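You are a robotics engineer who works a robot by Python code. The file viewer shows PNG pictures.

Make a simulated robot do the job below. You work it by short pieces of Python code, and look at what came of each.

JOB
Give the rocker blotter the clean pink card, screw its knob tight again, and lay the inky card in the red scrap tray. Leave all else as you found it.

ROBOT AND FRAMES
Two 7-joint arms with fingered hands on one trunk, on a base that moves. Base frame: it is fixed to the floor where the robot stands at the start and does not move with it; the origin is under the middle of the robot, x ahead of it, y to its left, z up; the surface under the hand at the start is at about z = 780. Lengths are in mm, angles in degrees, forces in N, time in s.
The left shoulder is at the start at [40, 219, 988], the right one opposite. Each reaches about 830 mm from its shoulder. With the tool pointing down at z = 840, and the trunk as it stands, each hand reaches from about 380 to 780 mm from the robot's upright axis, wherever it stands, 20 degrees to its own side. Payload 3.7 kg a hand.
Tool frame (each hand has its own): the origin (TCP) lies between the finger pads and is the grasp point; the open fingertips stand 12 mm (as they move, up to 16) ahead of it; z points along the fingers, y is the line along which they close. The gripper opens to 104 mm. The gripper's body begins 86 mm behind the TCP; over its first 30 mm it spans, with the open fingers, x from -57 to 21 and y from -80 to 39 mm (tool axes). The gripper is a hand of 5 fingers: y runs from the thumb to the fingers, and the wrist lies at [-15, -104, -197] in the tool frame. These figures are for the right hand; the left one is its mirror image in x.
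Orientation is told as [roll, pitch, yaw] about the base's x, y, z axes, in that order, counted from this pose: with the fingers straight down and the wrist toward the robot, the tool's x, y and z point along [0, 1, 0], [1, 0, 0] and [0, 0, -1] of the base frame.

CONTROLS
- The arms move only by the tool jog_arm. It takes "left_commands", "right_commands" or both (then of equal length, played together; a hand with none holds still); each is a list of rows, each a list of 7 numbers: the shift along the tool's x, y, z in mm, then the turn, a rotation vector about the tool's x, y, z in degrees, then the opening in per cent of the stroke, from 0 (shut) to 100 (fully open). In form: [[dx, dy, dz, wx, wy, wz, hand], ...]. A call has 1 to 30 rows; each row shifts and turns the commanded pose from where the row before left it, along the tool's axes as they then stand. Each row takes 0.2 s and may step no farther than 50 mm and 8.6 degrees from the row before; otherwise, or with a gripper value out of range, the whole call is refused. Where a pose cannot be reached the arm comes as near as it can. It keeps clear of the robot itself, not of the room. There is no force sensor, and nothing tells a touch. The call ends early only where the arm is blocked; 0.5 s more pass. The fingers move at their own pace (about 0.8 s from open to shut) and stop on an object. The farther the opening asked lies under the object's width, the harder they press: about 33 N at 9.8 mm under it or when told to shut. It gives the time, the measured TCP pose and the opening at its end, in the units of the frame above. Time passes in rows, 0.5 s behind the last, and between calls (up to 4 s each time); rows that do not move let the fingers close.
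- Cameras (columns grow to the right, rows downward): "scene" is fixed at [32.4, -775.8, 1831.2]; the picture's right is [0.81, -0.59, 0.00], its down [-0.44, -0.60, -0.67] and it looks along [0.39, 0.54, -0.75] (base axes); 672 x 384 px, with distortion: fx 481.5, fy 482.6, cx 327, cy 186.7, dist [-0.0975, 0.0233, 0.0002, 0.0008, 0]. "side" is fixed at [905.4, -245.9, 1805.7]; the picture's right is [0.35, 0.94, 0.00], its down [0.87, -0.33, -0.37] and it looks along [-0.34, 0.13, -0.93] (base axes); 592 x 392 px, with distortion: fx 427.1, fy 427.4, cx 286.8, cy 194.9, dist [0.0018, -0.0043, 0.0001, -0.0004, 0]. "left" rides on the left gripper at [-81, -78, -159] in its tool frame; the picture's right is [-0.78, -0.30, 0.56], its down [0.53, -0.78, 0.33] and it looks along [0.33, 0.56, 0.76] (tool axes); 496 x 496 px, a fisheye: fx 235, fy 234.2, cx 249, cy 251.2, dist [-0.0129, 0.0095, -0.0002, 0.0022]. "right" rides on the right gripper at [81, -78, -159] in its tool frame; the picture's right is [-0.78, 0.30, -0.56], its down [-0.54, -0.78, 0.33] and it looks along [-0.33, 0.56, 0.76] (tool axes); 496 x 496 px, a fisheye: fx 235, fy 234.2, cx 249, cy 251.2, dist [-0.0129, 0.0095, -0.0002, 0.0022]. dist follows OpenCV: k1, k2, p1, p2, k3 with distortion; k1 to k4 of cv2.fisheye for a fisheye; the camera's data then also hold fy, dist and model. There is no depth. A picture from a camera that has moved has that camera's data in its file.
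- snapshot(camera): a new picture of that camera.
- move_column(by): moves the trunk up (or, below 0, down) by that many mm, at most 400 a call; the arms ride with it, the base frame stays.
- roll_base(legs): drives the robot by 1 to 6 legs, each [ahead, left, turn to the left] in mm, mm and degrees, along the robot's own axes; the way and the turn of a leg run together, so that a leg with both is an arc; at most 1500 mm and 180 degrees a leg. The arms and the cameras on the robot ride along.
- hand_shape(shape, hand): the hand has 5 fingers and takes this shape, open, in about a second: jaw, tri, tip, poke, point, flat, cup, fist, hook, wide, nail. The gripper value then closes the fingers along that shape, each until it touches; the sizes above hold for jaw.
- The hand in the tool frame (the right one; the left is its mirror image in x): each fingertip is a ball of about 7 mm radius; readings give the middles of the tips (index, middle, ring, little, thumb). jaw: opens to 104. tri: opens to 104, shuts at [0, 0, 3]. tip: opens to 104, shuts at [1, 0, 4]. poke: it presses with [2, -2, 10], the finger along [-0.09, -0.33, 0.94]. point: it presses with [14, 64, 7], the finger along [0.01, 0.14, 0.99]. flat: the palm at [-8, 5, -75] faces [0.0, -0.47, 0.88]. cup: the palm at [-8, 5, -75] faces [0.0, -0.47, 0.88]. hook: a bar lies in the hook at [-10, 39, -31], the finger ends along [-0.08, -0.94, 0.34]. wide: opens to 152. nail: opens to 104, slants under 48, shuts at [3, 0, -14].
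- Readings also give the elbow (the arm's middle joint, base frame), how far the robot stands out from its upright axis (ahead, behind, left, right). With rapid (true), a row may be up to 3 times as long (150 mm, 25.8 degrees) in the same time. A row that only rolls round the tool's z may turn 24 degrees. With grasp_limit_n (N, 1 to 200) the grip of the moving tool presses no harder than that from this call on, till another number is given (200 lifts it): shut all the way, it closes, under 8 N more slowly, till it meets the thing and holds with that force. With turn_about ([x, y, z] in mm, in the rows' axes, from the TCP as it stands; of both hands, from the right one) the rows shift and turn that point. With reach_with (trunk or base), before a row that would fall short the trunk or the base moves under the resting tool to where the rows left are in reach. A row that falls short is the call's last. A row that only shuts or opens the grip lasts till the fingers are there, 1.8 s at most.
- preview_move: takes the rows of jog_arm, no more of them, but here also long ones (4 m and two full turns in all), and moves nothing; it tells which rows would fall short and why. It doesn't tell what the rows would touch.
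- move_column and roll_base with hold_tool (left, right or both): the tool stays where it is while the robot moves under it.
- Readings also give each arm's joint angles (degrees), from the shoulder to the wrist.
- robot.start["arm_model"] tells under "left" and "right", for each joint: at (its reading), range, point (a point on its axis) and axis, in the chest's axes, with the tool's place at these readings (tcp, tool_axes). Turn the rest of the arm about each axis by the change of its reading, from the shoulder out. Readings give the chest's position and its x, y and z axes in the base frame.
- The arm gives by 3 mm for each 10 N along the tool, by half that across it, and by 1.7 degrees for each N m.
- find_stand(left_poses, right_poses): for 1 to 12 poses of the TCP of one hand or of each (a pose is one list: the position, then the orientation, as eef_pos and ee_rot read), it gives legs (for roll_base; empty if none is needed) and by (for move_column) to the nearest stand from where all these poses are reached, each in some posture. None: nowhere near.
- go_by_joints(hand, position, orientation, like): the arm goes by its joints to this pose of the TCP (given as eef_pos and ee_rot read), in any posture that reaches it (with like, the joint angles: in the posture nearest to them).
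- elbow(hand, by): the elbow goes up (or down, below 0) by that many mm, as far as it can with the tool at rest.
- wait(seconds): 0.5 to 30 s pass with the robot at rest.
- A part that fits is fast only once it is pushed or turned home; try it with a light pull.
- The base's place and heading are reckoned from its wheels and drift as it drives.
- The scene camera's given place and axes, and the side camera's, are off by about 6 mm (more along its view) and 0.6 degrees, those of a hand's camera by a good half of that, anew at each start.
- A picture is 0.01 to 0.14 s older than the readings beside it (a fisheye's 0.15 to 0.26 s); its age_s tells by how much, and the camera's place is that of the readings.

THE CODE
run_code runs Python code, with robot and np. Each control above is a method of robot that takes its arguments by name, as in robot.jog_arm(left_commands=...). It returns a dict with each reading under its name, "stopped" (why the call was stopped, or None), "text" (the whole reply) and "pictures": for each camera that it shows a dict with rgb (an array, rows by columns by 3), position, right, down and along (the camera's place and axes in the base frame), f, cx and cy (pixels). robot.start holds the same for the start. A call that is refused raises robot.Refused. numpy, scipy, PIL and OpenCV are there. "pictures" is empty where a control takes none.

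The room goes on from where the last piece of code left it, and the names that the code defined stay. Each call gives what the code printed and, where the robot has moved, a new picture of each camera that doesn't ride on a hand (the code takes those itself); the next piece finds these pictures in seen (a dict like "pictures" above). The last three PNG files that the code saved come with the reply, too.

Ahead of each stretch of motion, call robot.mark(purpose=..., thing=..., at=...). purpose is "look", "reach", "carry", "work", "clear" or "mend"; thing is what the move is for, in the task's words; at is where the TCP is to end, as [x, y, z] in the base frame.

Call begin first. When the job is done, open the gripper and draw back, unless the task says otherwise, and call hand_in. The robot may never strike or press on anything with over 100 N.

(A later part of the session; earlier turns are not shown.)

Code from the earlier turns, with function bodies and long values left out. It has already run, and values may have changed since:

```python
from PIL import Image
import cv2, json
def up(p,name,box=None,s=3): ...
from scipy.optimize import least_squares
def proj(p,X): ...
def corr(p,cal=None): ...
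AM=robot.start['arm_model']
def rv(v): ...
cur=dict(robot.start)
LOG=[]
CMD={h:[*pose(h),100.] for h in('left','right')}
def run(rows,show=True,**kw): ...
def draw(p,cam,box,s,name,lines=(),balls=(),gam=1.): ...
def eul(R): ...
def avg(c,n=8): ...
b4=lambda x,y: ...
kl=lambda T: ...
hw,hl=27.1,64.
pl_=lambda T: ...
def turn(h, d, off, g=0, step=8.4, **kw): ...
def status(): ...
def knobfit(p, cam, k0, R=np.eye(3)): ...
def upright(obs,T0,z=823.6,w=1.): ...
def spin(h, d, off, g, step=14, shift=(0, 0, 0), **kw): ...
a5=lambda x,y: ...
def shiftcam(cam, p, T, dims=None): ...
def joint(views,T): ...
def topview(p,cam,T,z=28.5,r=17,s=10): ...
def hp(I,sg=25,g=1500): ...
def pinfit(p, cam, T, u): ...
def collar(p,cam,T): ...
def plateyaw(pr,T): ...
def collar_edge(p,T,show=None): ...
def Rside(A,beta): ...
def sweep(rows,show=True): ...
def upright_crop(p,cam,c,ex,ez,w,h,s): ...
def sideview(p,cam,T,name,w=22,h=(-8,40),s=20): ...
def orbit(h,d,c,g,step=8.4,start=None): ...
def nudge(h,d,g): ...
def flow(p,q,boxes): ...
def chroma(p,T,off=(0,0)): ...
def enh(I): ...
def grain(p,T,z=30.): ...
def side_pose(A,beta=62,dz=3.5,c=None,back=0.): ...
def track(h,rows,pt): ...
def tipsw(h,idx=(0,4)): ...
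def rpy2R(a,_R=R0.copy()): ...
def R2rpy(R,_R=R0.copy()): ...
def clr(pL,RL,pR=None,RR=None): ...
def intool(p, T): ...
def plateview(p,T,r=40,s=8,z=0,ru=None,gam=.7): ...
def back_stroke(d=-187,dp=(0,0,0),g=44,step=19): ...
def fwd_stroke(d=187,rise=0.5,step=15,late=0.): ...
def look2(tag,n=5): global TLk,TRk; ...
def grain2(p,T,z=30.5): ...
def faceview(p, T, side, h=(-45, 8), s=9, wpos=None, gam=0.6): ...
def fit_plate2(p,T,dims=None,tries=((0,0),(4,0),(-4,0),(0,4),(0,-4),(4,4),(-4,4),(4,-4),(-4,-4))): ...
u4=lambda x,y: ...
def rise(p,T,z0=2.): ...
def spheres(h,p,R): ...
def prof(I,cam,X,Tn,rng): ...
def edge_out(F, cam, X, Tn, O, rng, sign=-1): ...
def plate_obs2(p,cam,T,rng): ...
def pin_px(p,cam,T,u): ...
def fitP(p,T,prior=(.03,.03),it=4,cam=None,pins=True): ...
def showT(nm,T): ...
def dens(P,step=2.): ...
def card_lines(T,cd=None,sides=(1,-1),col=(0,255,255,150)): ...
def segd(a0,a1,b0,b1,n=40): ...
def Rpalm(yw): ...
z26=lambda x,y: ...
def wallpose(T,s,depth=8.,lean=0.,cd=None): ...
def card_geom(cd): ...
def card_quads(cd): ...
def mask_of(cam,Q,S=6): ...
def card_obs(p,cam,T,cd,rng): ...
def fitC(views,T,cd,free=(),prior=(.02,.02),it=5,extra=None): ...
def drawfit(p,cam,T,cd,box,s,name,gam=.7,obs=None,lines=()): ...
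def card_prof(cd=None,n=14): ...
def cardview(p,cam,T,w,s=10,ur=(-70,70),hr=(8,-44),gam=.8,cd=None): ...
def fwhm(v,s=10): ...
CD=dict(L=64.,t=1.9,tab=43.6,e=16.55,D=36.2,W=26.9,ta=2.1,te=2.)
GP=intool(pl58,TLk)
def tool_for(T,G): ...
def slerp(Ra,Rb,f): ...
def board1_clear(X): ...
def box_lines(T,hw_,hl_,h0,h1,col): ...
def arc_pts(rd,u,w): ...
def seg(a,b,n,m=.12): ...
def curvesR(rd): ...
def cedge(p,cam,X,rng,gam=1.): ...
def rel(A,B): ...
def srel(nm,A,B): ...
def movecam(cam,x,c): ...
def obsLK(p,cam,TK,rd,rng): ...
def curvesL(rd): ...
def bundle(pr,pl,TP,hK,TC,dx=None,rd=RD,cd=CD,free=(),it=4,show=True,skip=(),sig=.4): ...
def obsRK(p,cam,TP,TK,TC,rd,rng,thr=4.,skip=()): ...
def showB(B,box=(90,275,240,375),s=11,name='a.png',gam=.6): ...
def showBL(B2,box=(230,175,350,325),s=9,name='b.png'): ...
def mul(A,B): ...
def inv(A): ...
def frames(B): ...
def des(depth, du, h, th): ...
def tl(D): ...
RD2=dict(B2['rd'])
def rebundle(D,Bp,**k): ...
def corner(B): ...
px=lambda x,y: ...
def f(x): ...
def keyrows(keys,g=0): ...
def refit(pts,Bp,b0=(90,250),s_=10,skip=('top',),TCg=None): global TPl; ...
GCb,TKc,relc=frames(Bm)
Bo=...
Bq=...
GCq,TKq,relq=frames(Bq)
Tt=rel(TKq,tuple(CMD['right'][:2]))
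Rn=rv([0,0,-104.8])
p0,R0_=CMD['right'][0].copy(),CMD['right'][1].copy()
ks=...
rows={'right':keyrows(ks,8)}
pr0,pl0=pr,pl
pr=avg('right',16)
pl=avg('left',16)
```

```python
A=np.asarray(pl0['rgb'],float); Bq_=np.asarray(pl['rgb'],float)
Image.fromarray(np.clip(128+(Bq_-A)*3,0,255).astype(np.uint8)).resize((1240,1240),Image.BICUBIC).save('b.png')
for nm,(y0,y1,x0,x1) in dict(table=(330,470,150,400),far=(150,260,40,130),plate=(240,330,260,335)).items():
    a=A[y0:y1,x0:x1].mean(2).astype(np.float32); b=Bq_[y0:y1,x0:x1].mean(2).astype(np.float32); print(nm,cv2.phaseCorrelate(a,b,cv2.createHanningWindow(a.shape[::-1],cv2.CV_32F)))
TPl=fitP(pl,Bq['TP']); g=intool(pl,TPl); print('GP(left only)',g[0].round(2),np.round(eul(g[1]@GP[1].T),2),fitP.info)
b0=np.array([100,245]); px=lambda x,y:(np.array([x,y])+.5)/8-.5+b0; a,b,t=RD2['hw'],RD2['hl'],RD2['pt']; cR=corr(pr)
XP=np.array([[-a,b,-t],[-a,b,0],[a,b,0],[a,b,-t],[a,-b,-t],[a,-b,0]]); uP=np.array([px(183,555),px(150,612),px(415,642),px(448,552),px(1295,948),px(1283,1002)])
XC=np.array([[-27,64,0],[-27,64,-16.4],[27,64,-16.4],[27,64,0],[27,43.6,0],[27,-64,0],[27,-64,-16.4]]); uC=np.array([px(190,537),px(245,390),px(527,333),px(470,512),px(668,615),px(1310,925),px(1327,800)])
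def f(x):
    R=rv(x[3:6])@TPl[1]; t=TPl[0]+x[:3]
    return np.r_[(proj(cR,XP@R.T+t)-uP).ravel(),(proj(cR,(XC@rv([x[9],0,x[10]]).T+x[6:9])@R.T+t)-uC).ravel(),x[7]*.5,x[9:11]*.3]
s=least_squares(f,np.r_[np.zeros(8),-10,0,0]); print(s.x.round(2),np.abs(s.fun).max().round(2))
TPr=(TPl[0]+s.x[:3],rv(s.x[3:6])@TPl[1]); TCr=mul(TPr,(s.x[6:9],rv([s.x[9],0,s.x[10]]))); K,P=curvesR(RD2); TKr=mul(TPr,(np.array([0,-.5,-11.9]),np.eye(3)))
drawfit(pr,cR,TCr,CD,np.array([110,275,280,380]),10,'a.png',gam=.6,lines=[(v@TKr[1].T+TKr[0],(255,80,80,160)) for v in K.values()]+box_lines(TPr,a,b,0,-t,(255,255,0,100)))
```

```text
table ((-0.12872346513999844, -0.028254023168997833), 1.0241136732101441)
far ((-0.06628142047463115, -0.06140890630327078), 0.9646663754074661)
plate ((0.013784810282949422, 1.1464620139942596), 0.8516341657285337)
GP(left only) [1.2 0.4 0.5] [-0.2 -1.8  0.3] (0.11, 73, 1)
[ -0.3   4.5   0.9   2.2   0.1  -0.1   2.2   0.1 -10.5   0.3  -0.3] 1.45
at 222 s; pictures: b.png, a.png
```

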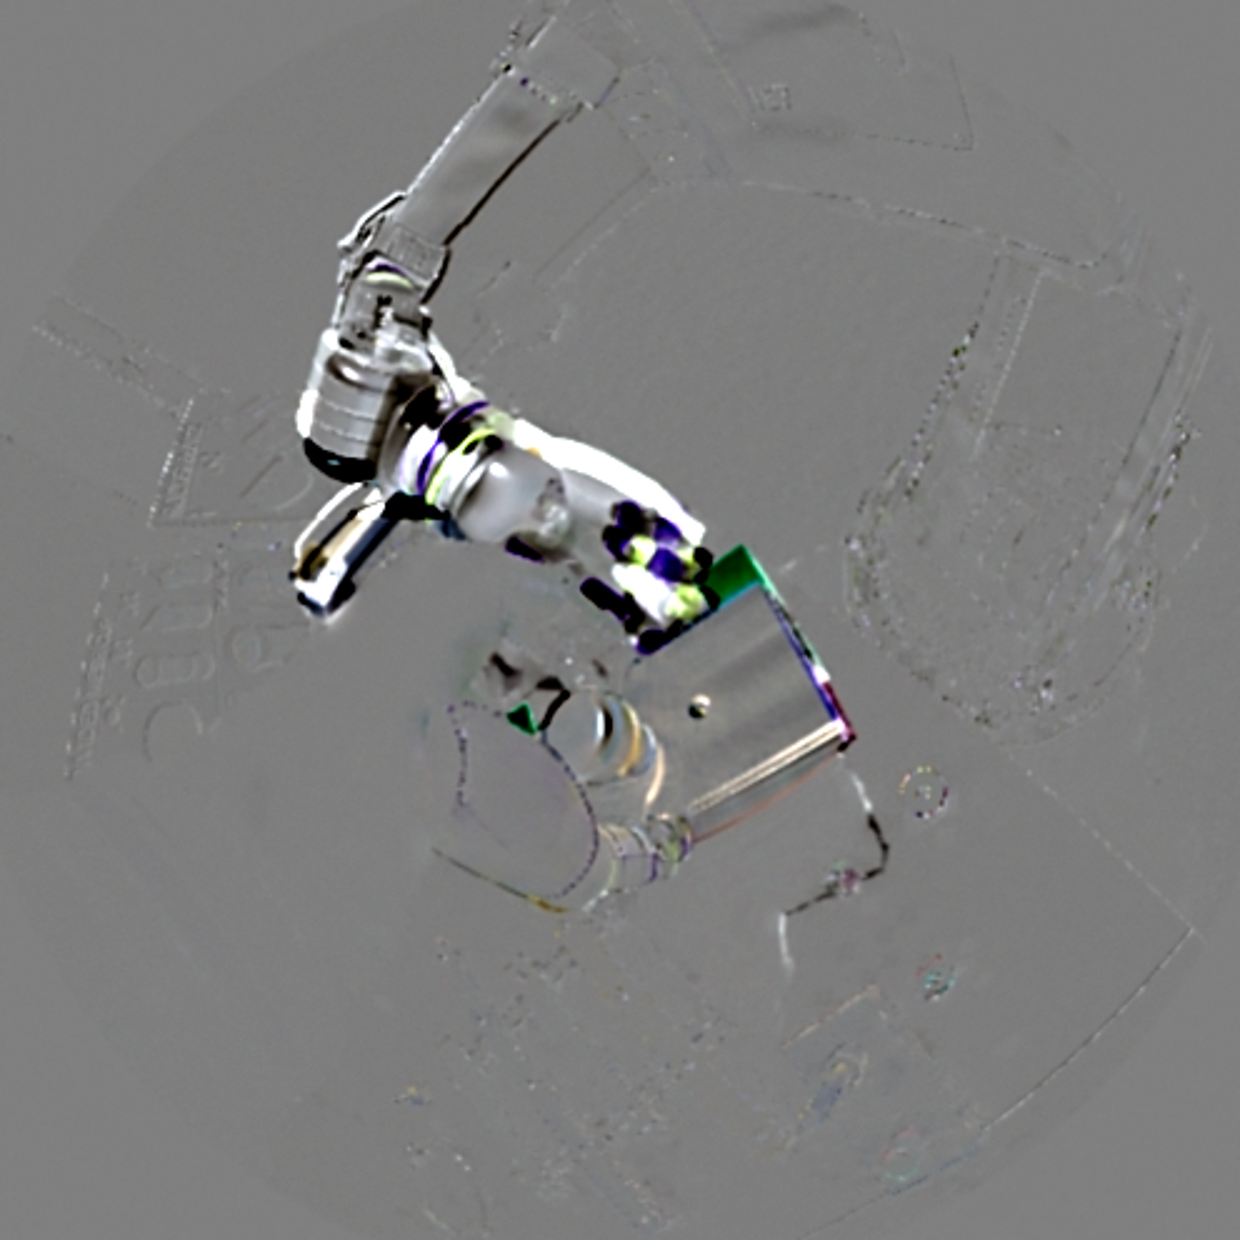

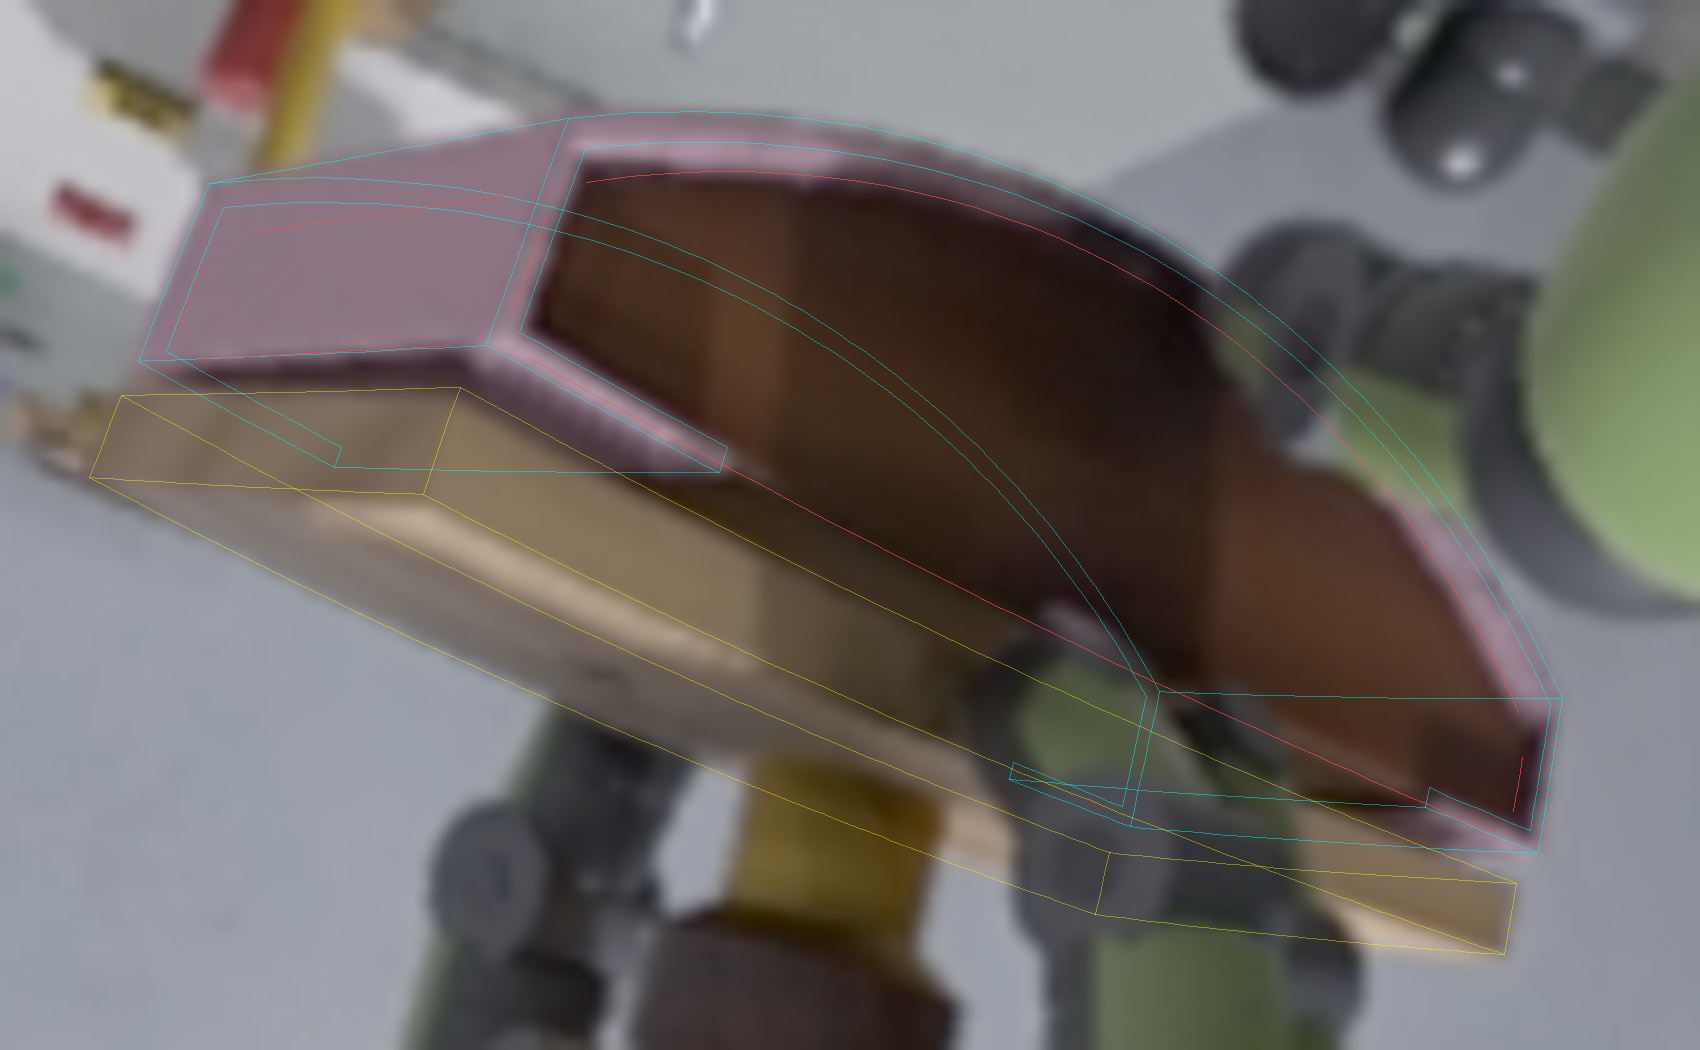

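```python
g=intool(pr,TKr); print('thumb in rocker',rel(g,(np.array(cur['right_fingertips'][4],float),np.eye(3)))[0].round(1))
TP_=(TPl[0],TPl[1]); box=np.array([295,225,350,310]); ims=[]
for w_ in(None,0,2.2):
    ln=[] if w_ is None else card_lines(mul(TP_,(np.array([w_,-.5,-10.3]),np.eye(3))),col=(0,255,255,120))+[(v@TP_[1].T+TP_[0]+TP_[1]@[0,-.5,-11.9],(255,80,80,160)) for v in curvesL(RD2).values()]+box_lines(TP_,hw,hl,0,-7.4,(255,255,0,90))
    ims.append(np.array(draw(pl,corr(pl),box,12,None,lines=ln,gam=.7)))
Image.fromarray(np.hstack(ims)).save('a.png')
ps=avg('scene',10); pd=avg('side',10); up(ps,'b.png',(225,90,305,150),14); up(pd,'c.png',(395,90,465,170),13)
```

```text
thumb in rocker [ 37.6  -1.1 -32.4]
at 222 s; pictures: a.png, b.png, c.png
```

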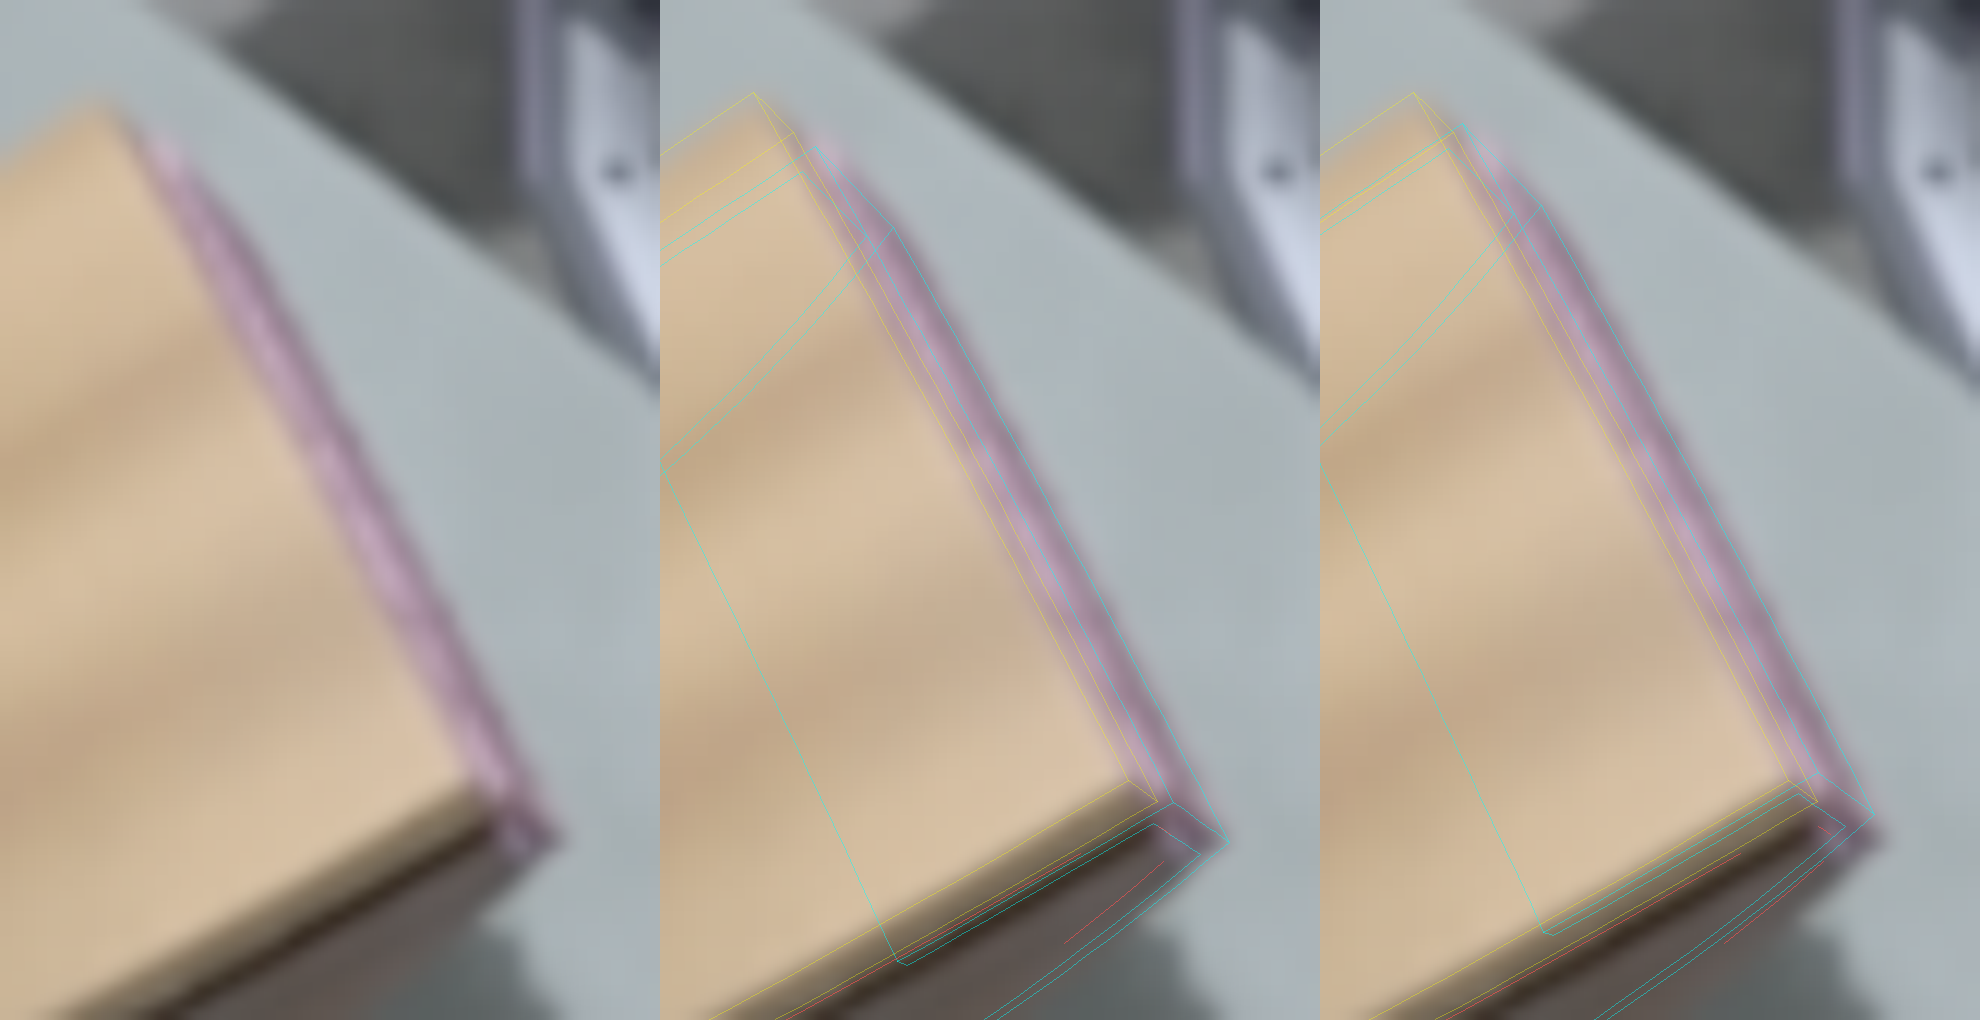

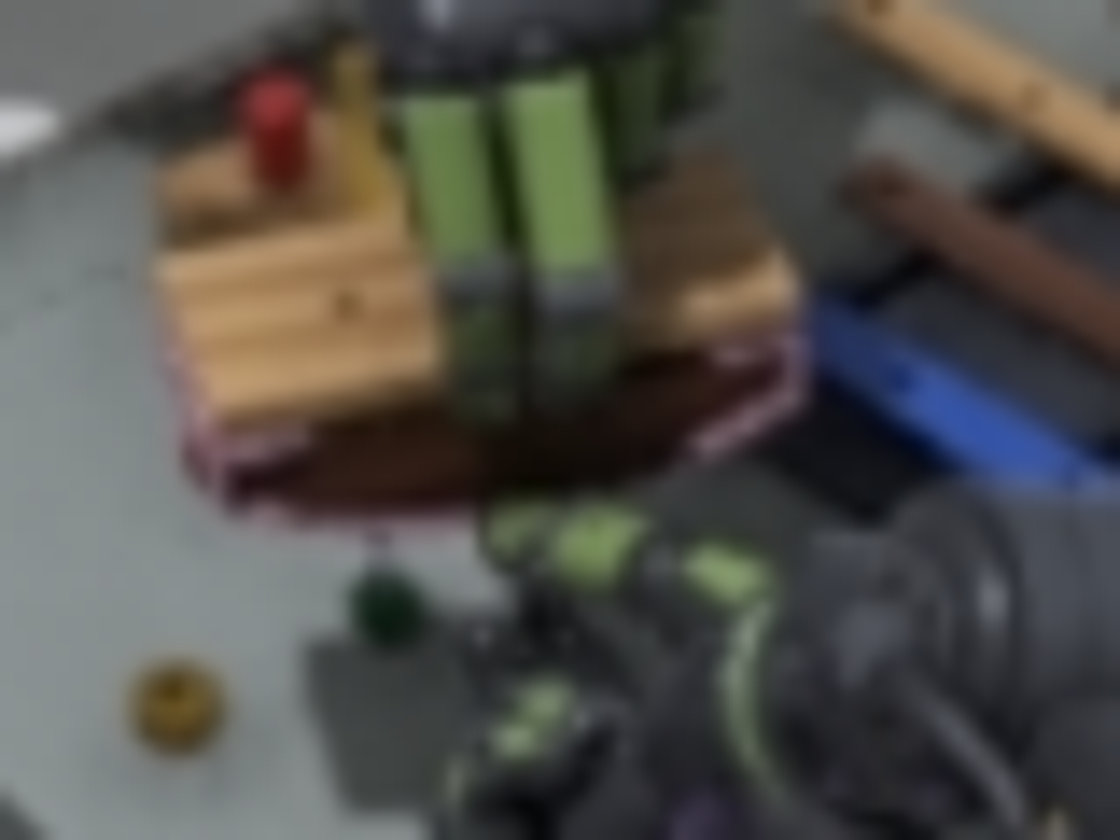

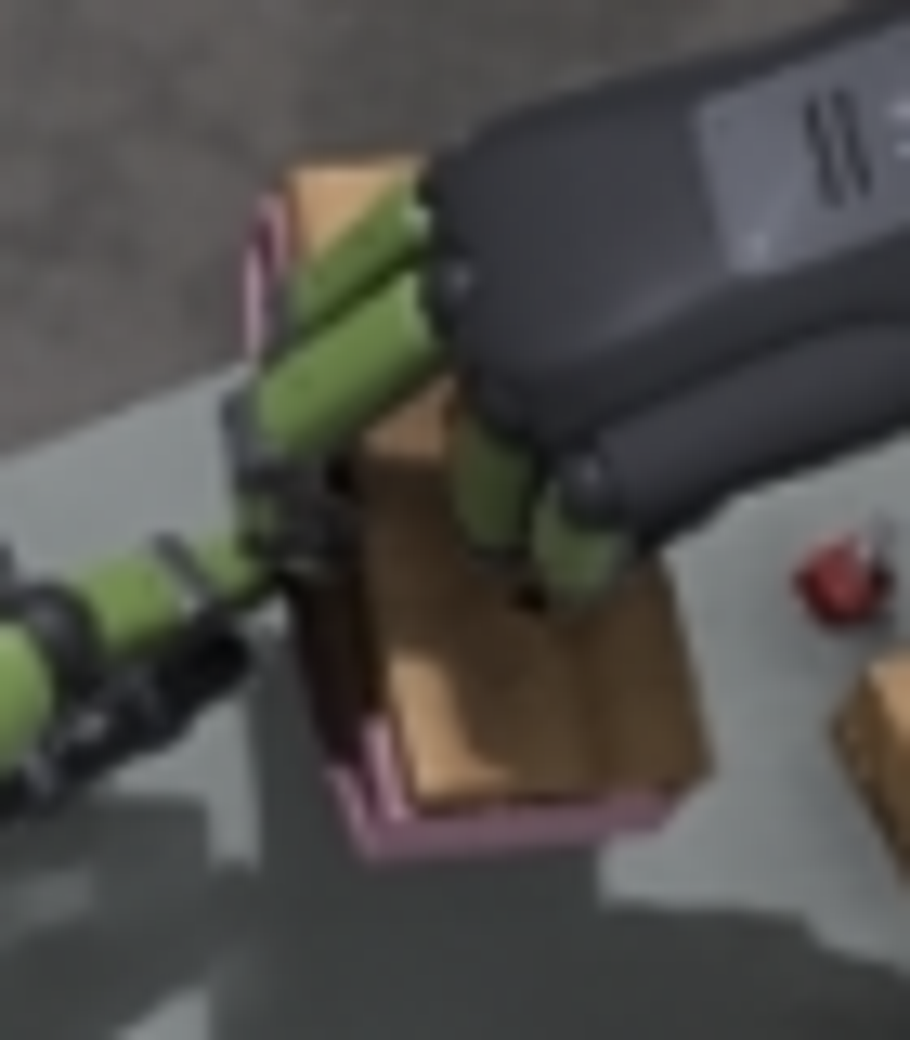

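```python
last=None
for c in LOG:
    if c['time_s']==last: continue
    last=c['time_s']
    if 95<last<182: print(last,'L',c['left_eef_pos'],c['left_ee_rot'],c['left_opening'],np.round(c['left_joint angles']).astype(int).tolist(),'| R',c['right_eef_pos'],c['right_ee_rot'],c['right_opening'],np.round(c['right_joint angles']).astype(int).tolist())
print([k for k in cur])
print(cur.get('chest'),)
```

```text
97.9 L [543.2, 154.9, 850.5] [50.4, 0.0, 159.9] 34.0 [79, 25, -81, 70, 137, -108, -164] | R [549.3, 116.6, 806.6] [42.0, 0.2, 7.0] 38.6 [46, 41, -62, 126, -142, 57, -95]
100.3 L [546.0, 155.9, 849.5] [50.4, 0.2, 160.2] 20.4 [79, 25, -81, 70, 137, -108, -164] | R [549.2, 116.7, 807.0] [42.1, 0.2, 7.1] 38.6 [46, 41, -62, 126, -142, 57, -95]
101.6 L [544.1, 157.1, 849.8] [50.1, 0.1, -166.1] 20.6 [73, 44, -76, 96, 135, -75, -140] | R [549.3, 116.8, 807.0] [42.0, 0.1, 7.1] 38.3 [47, 41, -62, 126, -141, 57, -95]
103.6 L [541.4, 154.2, 850.3] [49.9, -0.4, -98.3] 20.7 [69, 53, -81, 139, 37, -46, -16] | R [549.2, 116.8, 806.4] [42.0, 0.1, 7.1] 38.3 [46, 41, -62, 126, -141, 57, -95]
108.3 L [544.0, 153.9, 852.1] [0.1, 0.1, 145.1] 43.4 [100, 6, -104, 76, 123, -112, -146] | R [548.7, 117.6, 808.0] [42.0, 0.1, 7.1] 38.3 [46, 41, -62, 126, -142, 56, -95]
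110.0 L [542.4, 153.9, 850.8] [0.1, -0.1, 145.1] 20.5 [100, 6, -103, 76, 123, -112, -145] | R [549.0, 117.4, 808.0] [42.0, 0.0, 7.0] 38.3 [46, 41, -62, 126, -142, 57, -95]
112.0 L [542.5, 151.1, 852.0] [0.1, -0.4, -119.8] 18.7 [104, 32, -109, 95, 138, -62, -72] | R [549.2, 117.4, 806.3] [42.0, 0.1, 7.0] 38.3 [47, 41, -62, 126, -141, 57, -95]
114.2 L [544.6, 152.5, 852.7] [-0.2, -0.4, -28.1] 18.8 [124, 30, -126, 128, 61, -46, 85] | R [548.7, 117.3, 806.3] [42.1, 0.1, 7.2] 38.8 [46, 41, -62, 126, -141, 57, -95]
118.4 L [544.0, 154.0, 852.5] [0.0, 0.0, 144.8] 36.4 [100, 6, -103, 75, 122, -112, -145] | R [549.0, 115.5, 807.4] [41.9, 0.2, 7.1] 38.5 [46, 41, -62, 126, -142, 57, -95]
123.0 L [543.5, 152.9, 854.2] [0.0, -0.3, -28.0] 20.9 [126, 28, -128, 128, 61, -45, 86] | R [548.4, 117.0, 807.2] [41.9, 0.1, 7.2] 38.9 [46, 41, -62, 126, -141, 57, -95]
123.7 L [544.1, 153.6, 855.4] [0.0, -0.2, -28.0] 20.6 [127, 28, -128, 128, 62, -45, 86] | R [548.8, 117.1, 807.6] [42.0, 0.1, 7.2] 38.9 [46, 41, -62, 126, -141, 57, -95]
124.8 L [542.5, 153.7, 864.3] [0.2, -0.2, -28.0] 14.5 [128, 29, -127, 128, 64, -45, 84] | R [548.7, 117.2, 806.5] [41.9, 0.1, 7.0] 38.9 [46, 41, -62, 126, -142, 57, -95]
127.6 L [543.1, 152.5, 847.6] [-0.1, -0.3, -78.1] 38.4 [112, 39, -116, 114, 111, -36, -15] | R [548.8, 117.5, 807.0] [42.0, 0.1, 7.1] 39.4 [46, 41, -62, 126, -141, 57, -95]
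130.2 L [544.0, 152.6, 853.7] [-0.5, 0.1, -28.1] 24.3 [119, 33, -120, 128, 62, -52, 80] | R [549.7, 117.0, 809.3] [42.2, 0.0, 7.1] 39.4 [46, 41, -62, 126, -141, 57, -95]
134.4 L [543.9, 152.8, 851.8] [0.2, 0.0, 144.6] 37.1 [99, 6, -102, 75, 122, -113, -145] | R [549.6, 116.7, 806.8] [42.0, 0.1, 7.0] 38.8 [47, 41, -62, 126, -141, 57, -95]
138.9 L [544.7, 151.9, 853.0] [0.0, -0.3, -28.5] 18.9 [125, 30, -126, 128, 61, -46, 84] | R [549.6, 117.2, 807.3] [42.0, 0.1, 7.0] 38.8 [46, 41, -62, 126, -141, 57, -95]
139.5 L [543.1, 153.4, 856.2] [0.0, -0.2, -28.4] 18.8 [125, 30, -126, 128, 62, -46, 84] | R [548.9, 116.5, 808.6] [42.0, 0.1, 7.2] 38.8 [46, 41, -62, 126, -141, 57, -95]
142.5 L [543.8, 151.7, 852.2] [0.0, -0.1, 144.7] 35.2 [100, 6, -103, 75, 123, -113, -146] | R [549.1, 116.6, 806.2] [41.9, 0.2, 7.1] 38.8 [46, 41, -62, 126, -141, 57, -95]
147.1 L [544.2, 153.4, 856.2] [-0.3, -0.2, -28.5] 20.9 [125, 30, -126, 128, 62, -45, 84] | R [549.1, 117.0, 806.5] [42.0, 0.1, 7.0] 38.9 [46, 41, -62, 126, -142, 57, -95]
151.1 L [544.0, 151.1, 853.8] [0.0, -0.3, 144.5] 35.4 [99, 6, -102, 75, 122, -113, -145] | R [548.9, 116.7, 806.2] [41.9, 0.1, 7.1] 38.8 [46, 41, -62, 126, -142, 57, -95]
155.0 L [544.7, 152.8, 857.6] [0.0, 0.0, -28.7] 21.5 [128, 28, -128, 128, 63, -43, 84] | R [548.0, 117.6, 807.5] [42.0, 0.0, 7.1] 38.8 [46, 41, -62, 126, -141, 57, -95]
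156.8 L [545.3, 152.2, 856.9] [0.0, 0.0, -28.7] 52.0 [127, 28, -128, 128, 62, -44, 84] | R [549.0, 116.3, 806.6] [42.0, 0.1, 7.1] 75.1 [46, 41, -62, 126, -142, 57, -95]
158.7 L [540.8, 152.5, 891.6] [-0.1, 0.0, -5.4] 82.3 [134, 21, -124, 128, 73, -59, 105] | R [540.9, 0.3, 932.5] [20.1, 0.1, 10.1] 90.7 [73, 53, -54, 132, -110, 81, -110]
159.6 L [540.7, 152.4, 891.5] [0.0, 0.0, -5.5] 94.3 [134, 21, -124, 128, 73, -59, 105] | R [540.8, 0.6, 932.4] [20.3, 0.0, 10.0] 90.7 [73, 53, -54, 132, -110, 81, -110]
161.1 L [543.2, 151.2, 824.7] [0.0, 0.1, 6.8] 68.8 [124, 13, -128, 126, 66, -65, 125] | R [541.4, 0.1, 932.6] [20.0, -0.1, 9.9] 90.7 [73, 53, -54, 132, -110, 82, -110]
162.6 L [542.6, 152.3, 822.0] [0.0, 0.1, 6.8] 47.0 [124, 13, -128, 126, 65, -65, 125] | R [541.7, 0.3, 931.2] [20.0, -0.1, 9.9] 90.7 [73, 53, -54, 132, -110, 82, -110]
164.7 L [544.3, 153.2, 823.5] [-0.2, -0.3, -78.7] 45.4 [108, 39, -116, 113, 107, -35, -15] | R [542.2, 0.4, 931.7] [19.9, -0.1, 10.0] 90.7 [73, 53, -54, 132, -110, 82, -110]
165.8 L [538.8, 176.7, 822.8] [-0.2, -0.2, -79.2] 45.4 [108, 44, -116, 115, 108, -36, -19] | R [541.8, 0.5, 931.8] [19.9, -0.1, 10.0] 90.7 [73, 53, -54, 132, -110, 82, -110]
167.5 L [530.3, 219.7, 823.8] [-0.3, -0.2, -79.2] 45.4 [108, 52, -116, 118, 111, -40, -26] | R [541.8, 0.5, 931.7] [19.9, -0.1, 10.0] 90.7 [73, 53, -54, 132, -110, 81, -110]
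168.4 L [530.4, 219.5, 823.8] [-0.2, -0.2, -79.2] 45.4 [108, 52, -116, 118, 111, -40, -26] | R [541.9, 0.5, 931.8] [19.9, -0.1, 10.0] 150.2 [73, 53, -54, 132, -110, 81, -110]
170.9 L [530.7, 219.9, 823.3] [-0.3, -0.2, -79.2] 45.4 [108, 52, -116, 118, 111, -40, -26] | R [539.0, 171.6, 824.1] [36.7, -0.1, 10.8] 151.5 [56, 30, -68, 124, -142, 67, -92]
172.0 L [530.7, 220.0, 823.3] [-0.2, -0.2, -79.2] 45.4 [108, 52, -116, 118, 111, -40, -26] | R [535.4, 185.9, 807.5] [36.7, 0.0, 10.8] 144.2 [54, 28, -70, 122, -146, 66, -91]
173.2 L [530.4, 220.0, 823.4] [-0.2, -0.2, -79.2] 45.4 [108, 52, -116, 118, 111, -40, -26] | R [534.9, 185.6, 808.0] [36.7, 0.0, 10.8] 126.3 [54, 28, -70, 122, -146, 66, -91]
173.7 L [530.6, 220.0, 823.4] [-0.2, -0.2, -79.2] 45.4 [108, 52, -116, 117, 111, -40, -26] | R [535.2, 184.9, 809.3] [36.7, -0.1, 10.8] 125.1 [54, 28, -70, 122, -146, 66, -91]
176.0 L [524.2, 257.3, 821.5] [-0.3, -0.2, -79.2] 45.2 [107, 60, -116, 119, 112, -43, -32] | R [534.1, 185.0, 808.0] [36.7, -0.1, 10.9] 125.6 [54, 28, -70, 122, -146, 66, -91]
177.0 L [524.2, 257.2, 821.5] [-0.3, -0.2, -79.2] 45.2 [107, 60, -116, 119, 112, -43, -33] | R [534.1, 184.9, 808.1] [36.7, -0.1, 10.9] 125.5 [54, 28, -70, 122, -146, 66, -91]
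179.1 L [521.5, 263.5, 919.4] [0.2, -0.5, -95.1] 44.9 [114, 58, -106, 111, 131, -64, -50] | R [610.9, 124.5, 886.7] [18.0, -2.9, 10.9] 80.9 [74, 28, -67, 114, -130, 80, -106]
['stopped', 'text', 'time_s', 'left_eef_pos', 'left_ee_rot', 'left_opening', 'left_shape', 'left_fingertips', 'left_joint angles', 'left_elbow', 'right_eef_pos', 'right_ee_rot', 'right_opening', 'right_shape', 'right_fingertips', 'right_joint angles', 'right_elbow', 'trunk travel left (down, up)', 'robot x, y, heading', 'stands out', 'chest position', 'chest axes', 'pictures', 'arm_model', 'taken', "left joints allow a turn about the tool's z of", "right joints allow a turn about the tool's z of"]
None
at 222 s; pictures: none, as the robot has not moved
```

```python
last=None
for c in LOG:
    if c['time_s']==last: continue
    last=c['time_s']
    if last<98: print(last,c['robot x, y, heading'],c['chest position'],'L',c['left_eef_pos'],c['left_ee_rot'],c['left_opening'],np.round(c['left_joint angles']).astype(int).tolist(),'| R',c['right_eef_pos'],c['right_ee_rot'],c['right_opening'],c['right_shape'])
print(cur['robot x, y, heading'],cur['chest position'],cur['chest axes']); print(AM['left']['range'])
for c in LOG:
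    if c['time_s'] in(108.3,114.2): print(c["left joints allow a turn about the tool's z of"],c['chest position'])
```

```text
, -170.0] 58.8 [94, 16, -88, 76, 128, -105, -104] | R [551.8, 103.5, 807.8] [41.9, 0.0, 4.0] 77.6 tri
31.6 [135.8, 108.7, -0.1] [136.9, 106.1, 1041.0] L [542.6, 149.1, 884.3] [0.1, 0.1, -170.0] 103.9 [94, 16, -88, 76, 128, -105, -104] | R [551.9, 103.5, 808.0] [41.9, 0.0, 4.0] 77.6 tri
34.3 [135.8, 108.7, -0.1] [136.9, 106.1, 1041.0] L [542.6, 149.2, 884.4] [0.1, 0.1, -170.0] 103.7 [94, 16, -88, 76, 128, -105, -104] | R [548.8, 116.2, 806.3] [42.0, 0.1, 7.2] 44.3 tri
37.0 [135.8, 108.7, -0.1] [137.0, 106.2, 1041.0] L [542.2, 155.8, 852.3] [0.0, 0.1, -170.0] 18.4 [90, 18, -88, 78, 125, -103, -105] | R [549.1, 116.1, 806.2] [42.0, 0.0, 7.0] 43.8 tri
37.9 [135.8, 108.7, -0.1] [136.8, 106.5, 1041.3] L [540.5, 155.1, 851.3] [0.0, 0.2, -154.1] 15.3 [90, 23, -88, 83, 126, -94, -92] | R [549.5, 115.8, 805.5] [42.0, 0.3, 6.9] 43.8 tri
38.9 [135.8, 108.7, -0.1] [135.4, 106.2, 1042.9] L [537.9, 153.1, 852.7] [-0.1, 0.0, -138.1] 12.1 [90, 28, -89, 89, 126, -84, -79] | R [550.0, 115.2, 806.2] [41.9, 0.3, 6.9] 43.7 tri
40.0 [135.8, 108.7, -0.1] [136.5, 107.5, 1040.5] L [535.2, 151.0, 850.8] [-0.1, -0.1, -122.1] 8.1 [91, 33, -90, 96, 124, -72, -64] | R [551.8, 116.1, 806.3] [42.0, 0.4, 6.6] 43.8 tri
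42.7 [135.8, 108.7, -0.1] [136.3, 107.3, 1036.3] L [543.4, 150.5, 869.1] [-0.2, 0.0, -169.8] 49.8 [93, 17, -89, 76, 128, -104, -104] | R [548.0, 115.4, 807.1] [42.1, 0.1, 7.1] 60.7 tri
43.8 [135.8, 108.7, -0.1] [136.3, 107.5, 1036.4] L [543.3, 150.5, 869.0] [-0.1, 0.0, -169.7] 49.8 [93, 17, -89, 76, 128, -104, -104] | R [547.8, 115.7, 806.7] [42.1, 0.1, 7.1] 44.1 tri
46.1 [135.8, 108.7, -0.1] [135.7, 107.8, 1042.2] L [544.9, 152.2, 851.0] [-0.1, 0.2, -170.1] 21.5 [90, 17, -90, 77, 126, -102, -106] | R [548.0, 115.3, 806.6] [42.1, 0.2, 7.1] 47.1 tri
47.0 [135.8, 108.7, -0.1] [136.4, 108.3, 1045.2] L [543.6, 154.7, 849.0] [0.3, -0.2, -153.9] 21.6 [90, 22, -89, 81, 127, -93, -93] | R [550.4, 116.0, 806.6] [41.9, 0.2, 7.2] 47.1 tri
47.9 [135.8, 108.7, -0.1] [136.3, 108.4, 1045.1] L [543.0, 152.6, 850.9] [-0.2, -0.3, -138.1] 21.0 [89, 28, -88, 87, 126, -84, -80] | R [550.8, 115.6, 806.2] [41.9, 0.2, 7.1] 47.3 tri
48.8 [135.8, 108.7, -0.1] [134.7, 107.3, 1043.6] L [541.8, 152.7, 850.1] [-0.1, -0.3, -121.9] 19.0 [90, 33, -90, 94, 124, -73, -66] | R [550.3, 116.4, 806.3] [41.9, 0.2, 7.0] 47.6 tri
49.6 [135.8, 108.7, -0.1] [134.7, 107.3, 1043.6] L [539.6, 153.3, 849.6] [0.2, -0.2, -122.0] 18.4 [90, 33, -90, 95, 123, -73, -65] | R [550.1, 116.2, 807.7] [41.9, 0.0, 7.0] 47.6 tri
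51.5 [135.8, 108.7, -0.1] [135.5, 107.9, 1043.0] L [540.2, 147.5, 848.8] [0.1, 0.0, -82.1] 18.1 [98, 42, -99, 113, 103, -48, -15] | R [548.8, 116.3, 806.6] [41.9, 0.1, 7.1] 47.3 tri
53.0 [135.8, 108.7, -0.1] [135.5, 107.7, 1040.4] L [542.3, 143.2, 847.7] [-0.2, -0.2, -48.1] 18.3 [105, 40, -106, 124, 70, -49, 46] | R [548.8, 115.8, 806.6] [41.9, 0.1, 7.1] 47.0 tri
56.4 [135.8, 108.7, -0.1] [136.9, 108.2, 1044.5] L [542.5, 148.2, 851.1] [-0.1, -0.1, -77.8] 21.7 [101, 42, -103, 114, 101, -45, -9] | R [548.8, 116.3, 806.9] [41.9, 0.0, 7.1] 40.5 tri
57.5 [135.8, 108.7, -0.1] [134.6, 107.1, 1041.7] L [541.2, 145.3, 851.2] [-0.5, -0.1, -54.1] 12.4 [107, 40, -108, 122, 77, -45, 36] | R [550.0, 118.6, 809.5] [42.1, 0.0, 7.1] 40.5 tri
62.1 [135.8, 108.7, -0.1] [136.5, 106.9, 1044.3] L [544.5, 148.6, 884.2] [0.2, -0.1, -165.2] 60.2 [93, 18, -88, 77, 129, -102, -101] | R [547.8, 117.2, 806.3] [41.9, 0.1, 7.1] 39.7 tri
63.0 [135.8, 108.7, -0.1] [136.6, 106.9, 1044.3] L [544.5, 148.3, 884.4] [0.2, -0.2, -165.1] 102.8 [93, 18, -88, 77, 129, -102, -101] | R [547.9, 117.0, 806.1] [41.9, 0.1, 7.1] 39.7 tri
65.1 [135.8, 108.7, -0.1] [136.6, 106.9, 1044.3] L [546.8, 149.2, 871.6] [0.2, -0.1, -165.1] 8.8 [92, 18, -88, 77, 128, -101, -101] | R [547.9, 117.1, 806.1] [41.9, 0.1, 7.1] 39.7 tri
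66.6 [135.8, 108.8, -0.1] [134.0, 108.1, 1045.6] L [544.9, 149.3, 863.2] [0.6, -0.2, -165.3] 7.1 [91, 18, -89, 77, 127, -100, -102] | R [547.4, 117.2, 806.0] [42.0, -0.2, 7.1] 40.0 tri
67.5 [135.8, 108.7, -0.1] [133.9, 107.0, 1045.0] L [542.4, 148.3, 862.8] [0.6, -0.2, -145.4] 9.2 [91, 25, -89, 84, 128, -88, -86] | R [547.5, 117.3, 806.2] [42.0, -0.2, 7.1] 40.0 tri
68.5 [135.8, 108.7, -0.1] [135.1, 108.9, 1044.9] L [544.3, 150.8, 862.6] [0.2, -0.4, -120.3] 7.0 [93, 33, -91, 94, 125, -72, -64] | R [547.7, 117.2, 806.1] [42.0, -0.1, 7.2] 40.0 tri
69.6 [135.8, 108.7, -0.1] [134.2, 108.1, 1042.8] L [544.8, 148.6, 861.3] [0.5, -0.7, -90.3] 8.9 [98, 40, -98, 108, 112, -52, -30] | R [547.6, 117.4, 806.4] [42.0, 0.0, 7.0] 40.0 tri
70.7 [135.8, 108.7, -0.1] [134.5, 107.6, 1042.9] L [545.3, 147.8, 861.5] [0.2, -1.3, -45.4] 6.8 [108, 40, -107, 125, 69, -49, 50] | R [547.5, 117.6, 806.6] [42.0, 0.0, 7.1] 40.0 tri
74.8 [135.8, 108.7, -0.1] [134.0, 109.6, 1043.5] L [530.0, 177.6, 865.5] [62.3, -0.1, -150.0] 52.9 [68, 60, -77, 113, 141, -52, -146] | R [547.9, 117.7, 806.3] [41.9, 0.1, 7.1] 39.9 tri
77.3 [135.8, 108.7, -0.1] [135.5, 109.5, 1041.9] L [544.5, 152.2, 851.4] [62.3, -0.1, -149.8] 19.1 [69, 55, -80, 110, 140, -49, -146] | R [549.1, 117.2, 806.9] [42.0, 0.1, 7.1] 39.9 tri
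78.0 [135.8, 108.7, -0.1] [135.4, 109.5, 1041.9] L [545.5, 153.0, 848.1] [62.4, -0.2, -149.9] 15.8 [69, 55, -80, 109, 140, -49, -147] | R [549.1, 117.0, 806.6] [42.0, 0.1, 7.1] 39.9 tri
78.8 [135.8, 108.7, -0.1] [135.1, 109.5, 1041.9] L [541.5, 152.6, 849.1] [62.4, -0.2, -134.4] 14.5 [71, 60, -86, 122, 127, -28, -130] | R [548.2, 118.4, 806.7] [41.9, 0.3, 7.4] 39.3 tri
80.1 [135.8, 108.7, -0.1] [133.9, 109.1, 1043.5] L [544.0, 150.6, 849.5] [62.8, -0.3, -118.2] 16.3 [109, 53, -133, 132, 131, 11, -121] | R [548.1, 117.6, 806.7] [41.9, 0.2, 7.4] 39.4 tri
81.3 [135.8, 108.7, -0.1] [135.2, 107.5, 1043.3] L [544.4, 149.1, 851.2] [62.7, -0.4, -98.1] 15.2 [116, 35, -144, 142, 157, 49, -128] | R [547.9, 117.1, 806.2] [41.9, 0.1, 7.5] 39.4 tri
83.8 [135.8, 108.7, -0.1] [135.2, 107.4, 1043.3] L [546.4, 149.9, 850.2] [62.8, -0.8, -97.8] 15.2 [116, 35, -144, 141, 157, 50, -127] | R [549.1, 117.8, 805.7] [41.9, 0.1, 7.4] 39.1 tri
85.2 [135.8, 108.8, -0.1] [135.5, 107.9, 1043.3] L [542.9, 152.4, 852.7] [61.9, 0.0, -98.0] 47.8 [117, 35, -144, 142, 159, 49, -128] | R [549.4, 116.5, 806.6] [42.0, 0.0, 7.1] 39.2 tri
87.7 [135.8, 108.7, -0.1] [135.3, 108.8, 1043.7] L [529.8, 178.0, 865.4] [62.2, -0.2, -149.9] 61.4 [73, 61, -82, 113, 144, -50, -148] | R [549.4, 116.9, 806.6] [42.0, 0.2, 7.1] 38.7 tri
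88.6 [135.8, 108.7, -0.1] [135.3, 108.8, 1043.7] L [529.7, 178.1, 865.3] [62.1, -0.2, -149.9] 96.8 [73, 61, -82, 113, 144, -50, -148] | R [549.4, 116.9, 806.7] [42.0, 0.2, 7.1] 38.7 tri
97.9 [135.8, 108.7, -0.1] [136.5, 108.0, 1041.6] L [543.2, 154.9, 850.5] [50.4, 0.0, 159.9] 34.0 [79, 25, -81, 70, 137, -108, -164] | R [549.3, 116.6, 806.6] [42.0, 0.2, 7.0] 38.6 tri
[135.8, 108.7, -0.1] [136.4, 108.9, 1043.4] [[1.0, -0.0017, -0.0019], [0.0017, 1.0, -0.0008], [0.0019, 0.0008, 1.0]]
[[-66.0, 170.0], [-23.0, 147.0], [-147.0, 147.0], [2.0, 144.0], [-164.0, 164.0], [-115.0, 115.0], [-172.0, 172.0]]
[30.0, -150.0] [135.3, 108.1, 1044.8]
[30.0, -150.0] [135.3, 108.1, 1044.8]
[30.0, -150.0] [135.3, 108.1, 1044.8]
[30.0, -150.0] [135.3, 108.1, 1044.8]
[30.0, -150.0] [135.3, 108.1, 1044.8]
[30.0, -150.0] [135.3, 108.1, 1044.8]
[30.0, -150.0] [135.3, 108.1, 1044.8]
[30.0, -150.0] [135.3, 108.1, 1044.8]
[30.0, -150.0] [135.3, 108.1, 1044.8]
[30.0, -150.0] [135.3, 108.1, 1044.8]
[20.0, -150.0] [135.5, 107.6, 1042.9]
[20.0, -150.0] [135.5, 107.6, 1042.9]
[20.0, -150.0] [135.5, 107.6, 1042.9]
[20.0, -150.0] [135.5, 107.6, 1042.9]
[20.0, -150.0] [135.5, 107.6, 1042.9]
[20.0, -150.0] [135.5, 107.6, 1042.9]
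[20.0, -150.0] [135.5, 107.6, 1042.9]
[20.0, -150.0] [135.5, 107.6, 1042.9]
[20.0, -150.0] [135.5, 107.6, 1042.9]
[20.0, -150.0] [135.5, 107.6, 1042.9]
[20.0, -150.0] [135.5, 107.6, 1042.9]
[20.0, -150.0] [135.5, 107.6, 1042.9]
[20.0, -150.0] [135.5, 107.6, 1042.9]
[20.0, -150.0] [135.5, 107.6, 1042.9]
[20.0, -150.0] [135.5, 107.6, 1042.9]
[20.0, -150.0] [135.5, 107.6, 1042.9]
[20.0, -150.0] [135.5, 107.6, 1042.9]
at 222 s; pictures: none, as the robot has not moved
```

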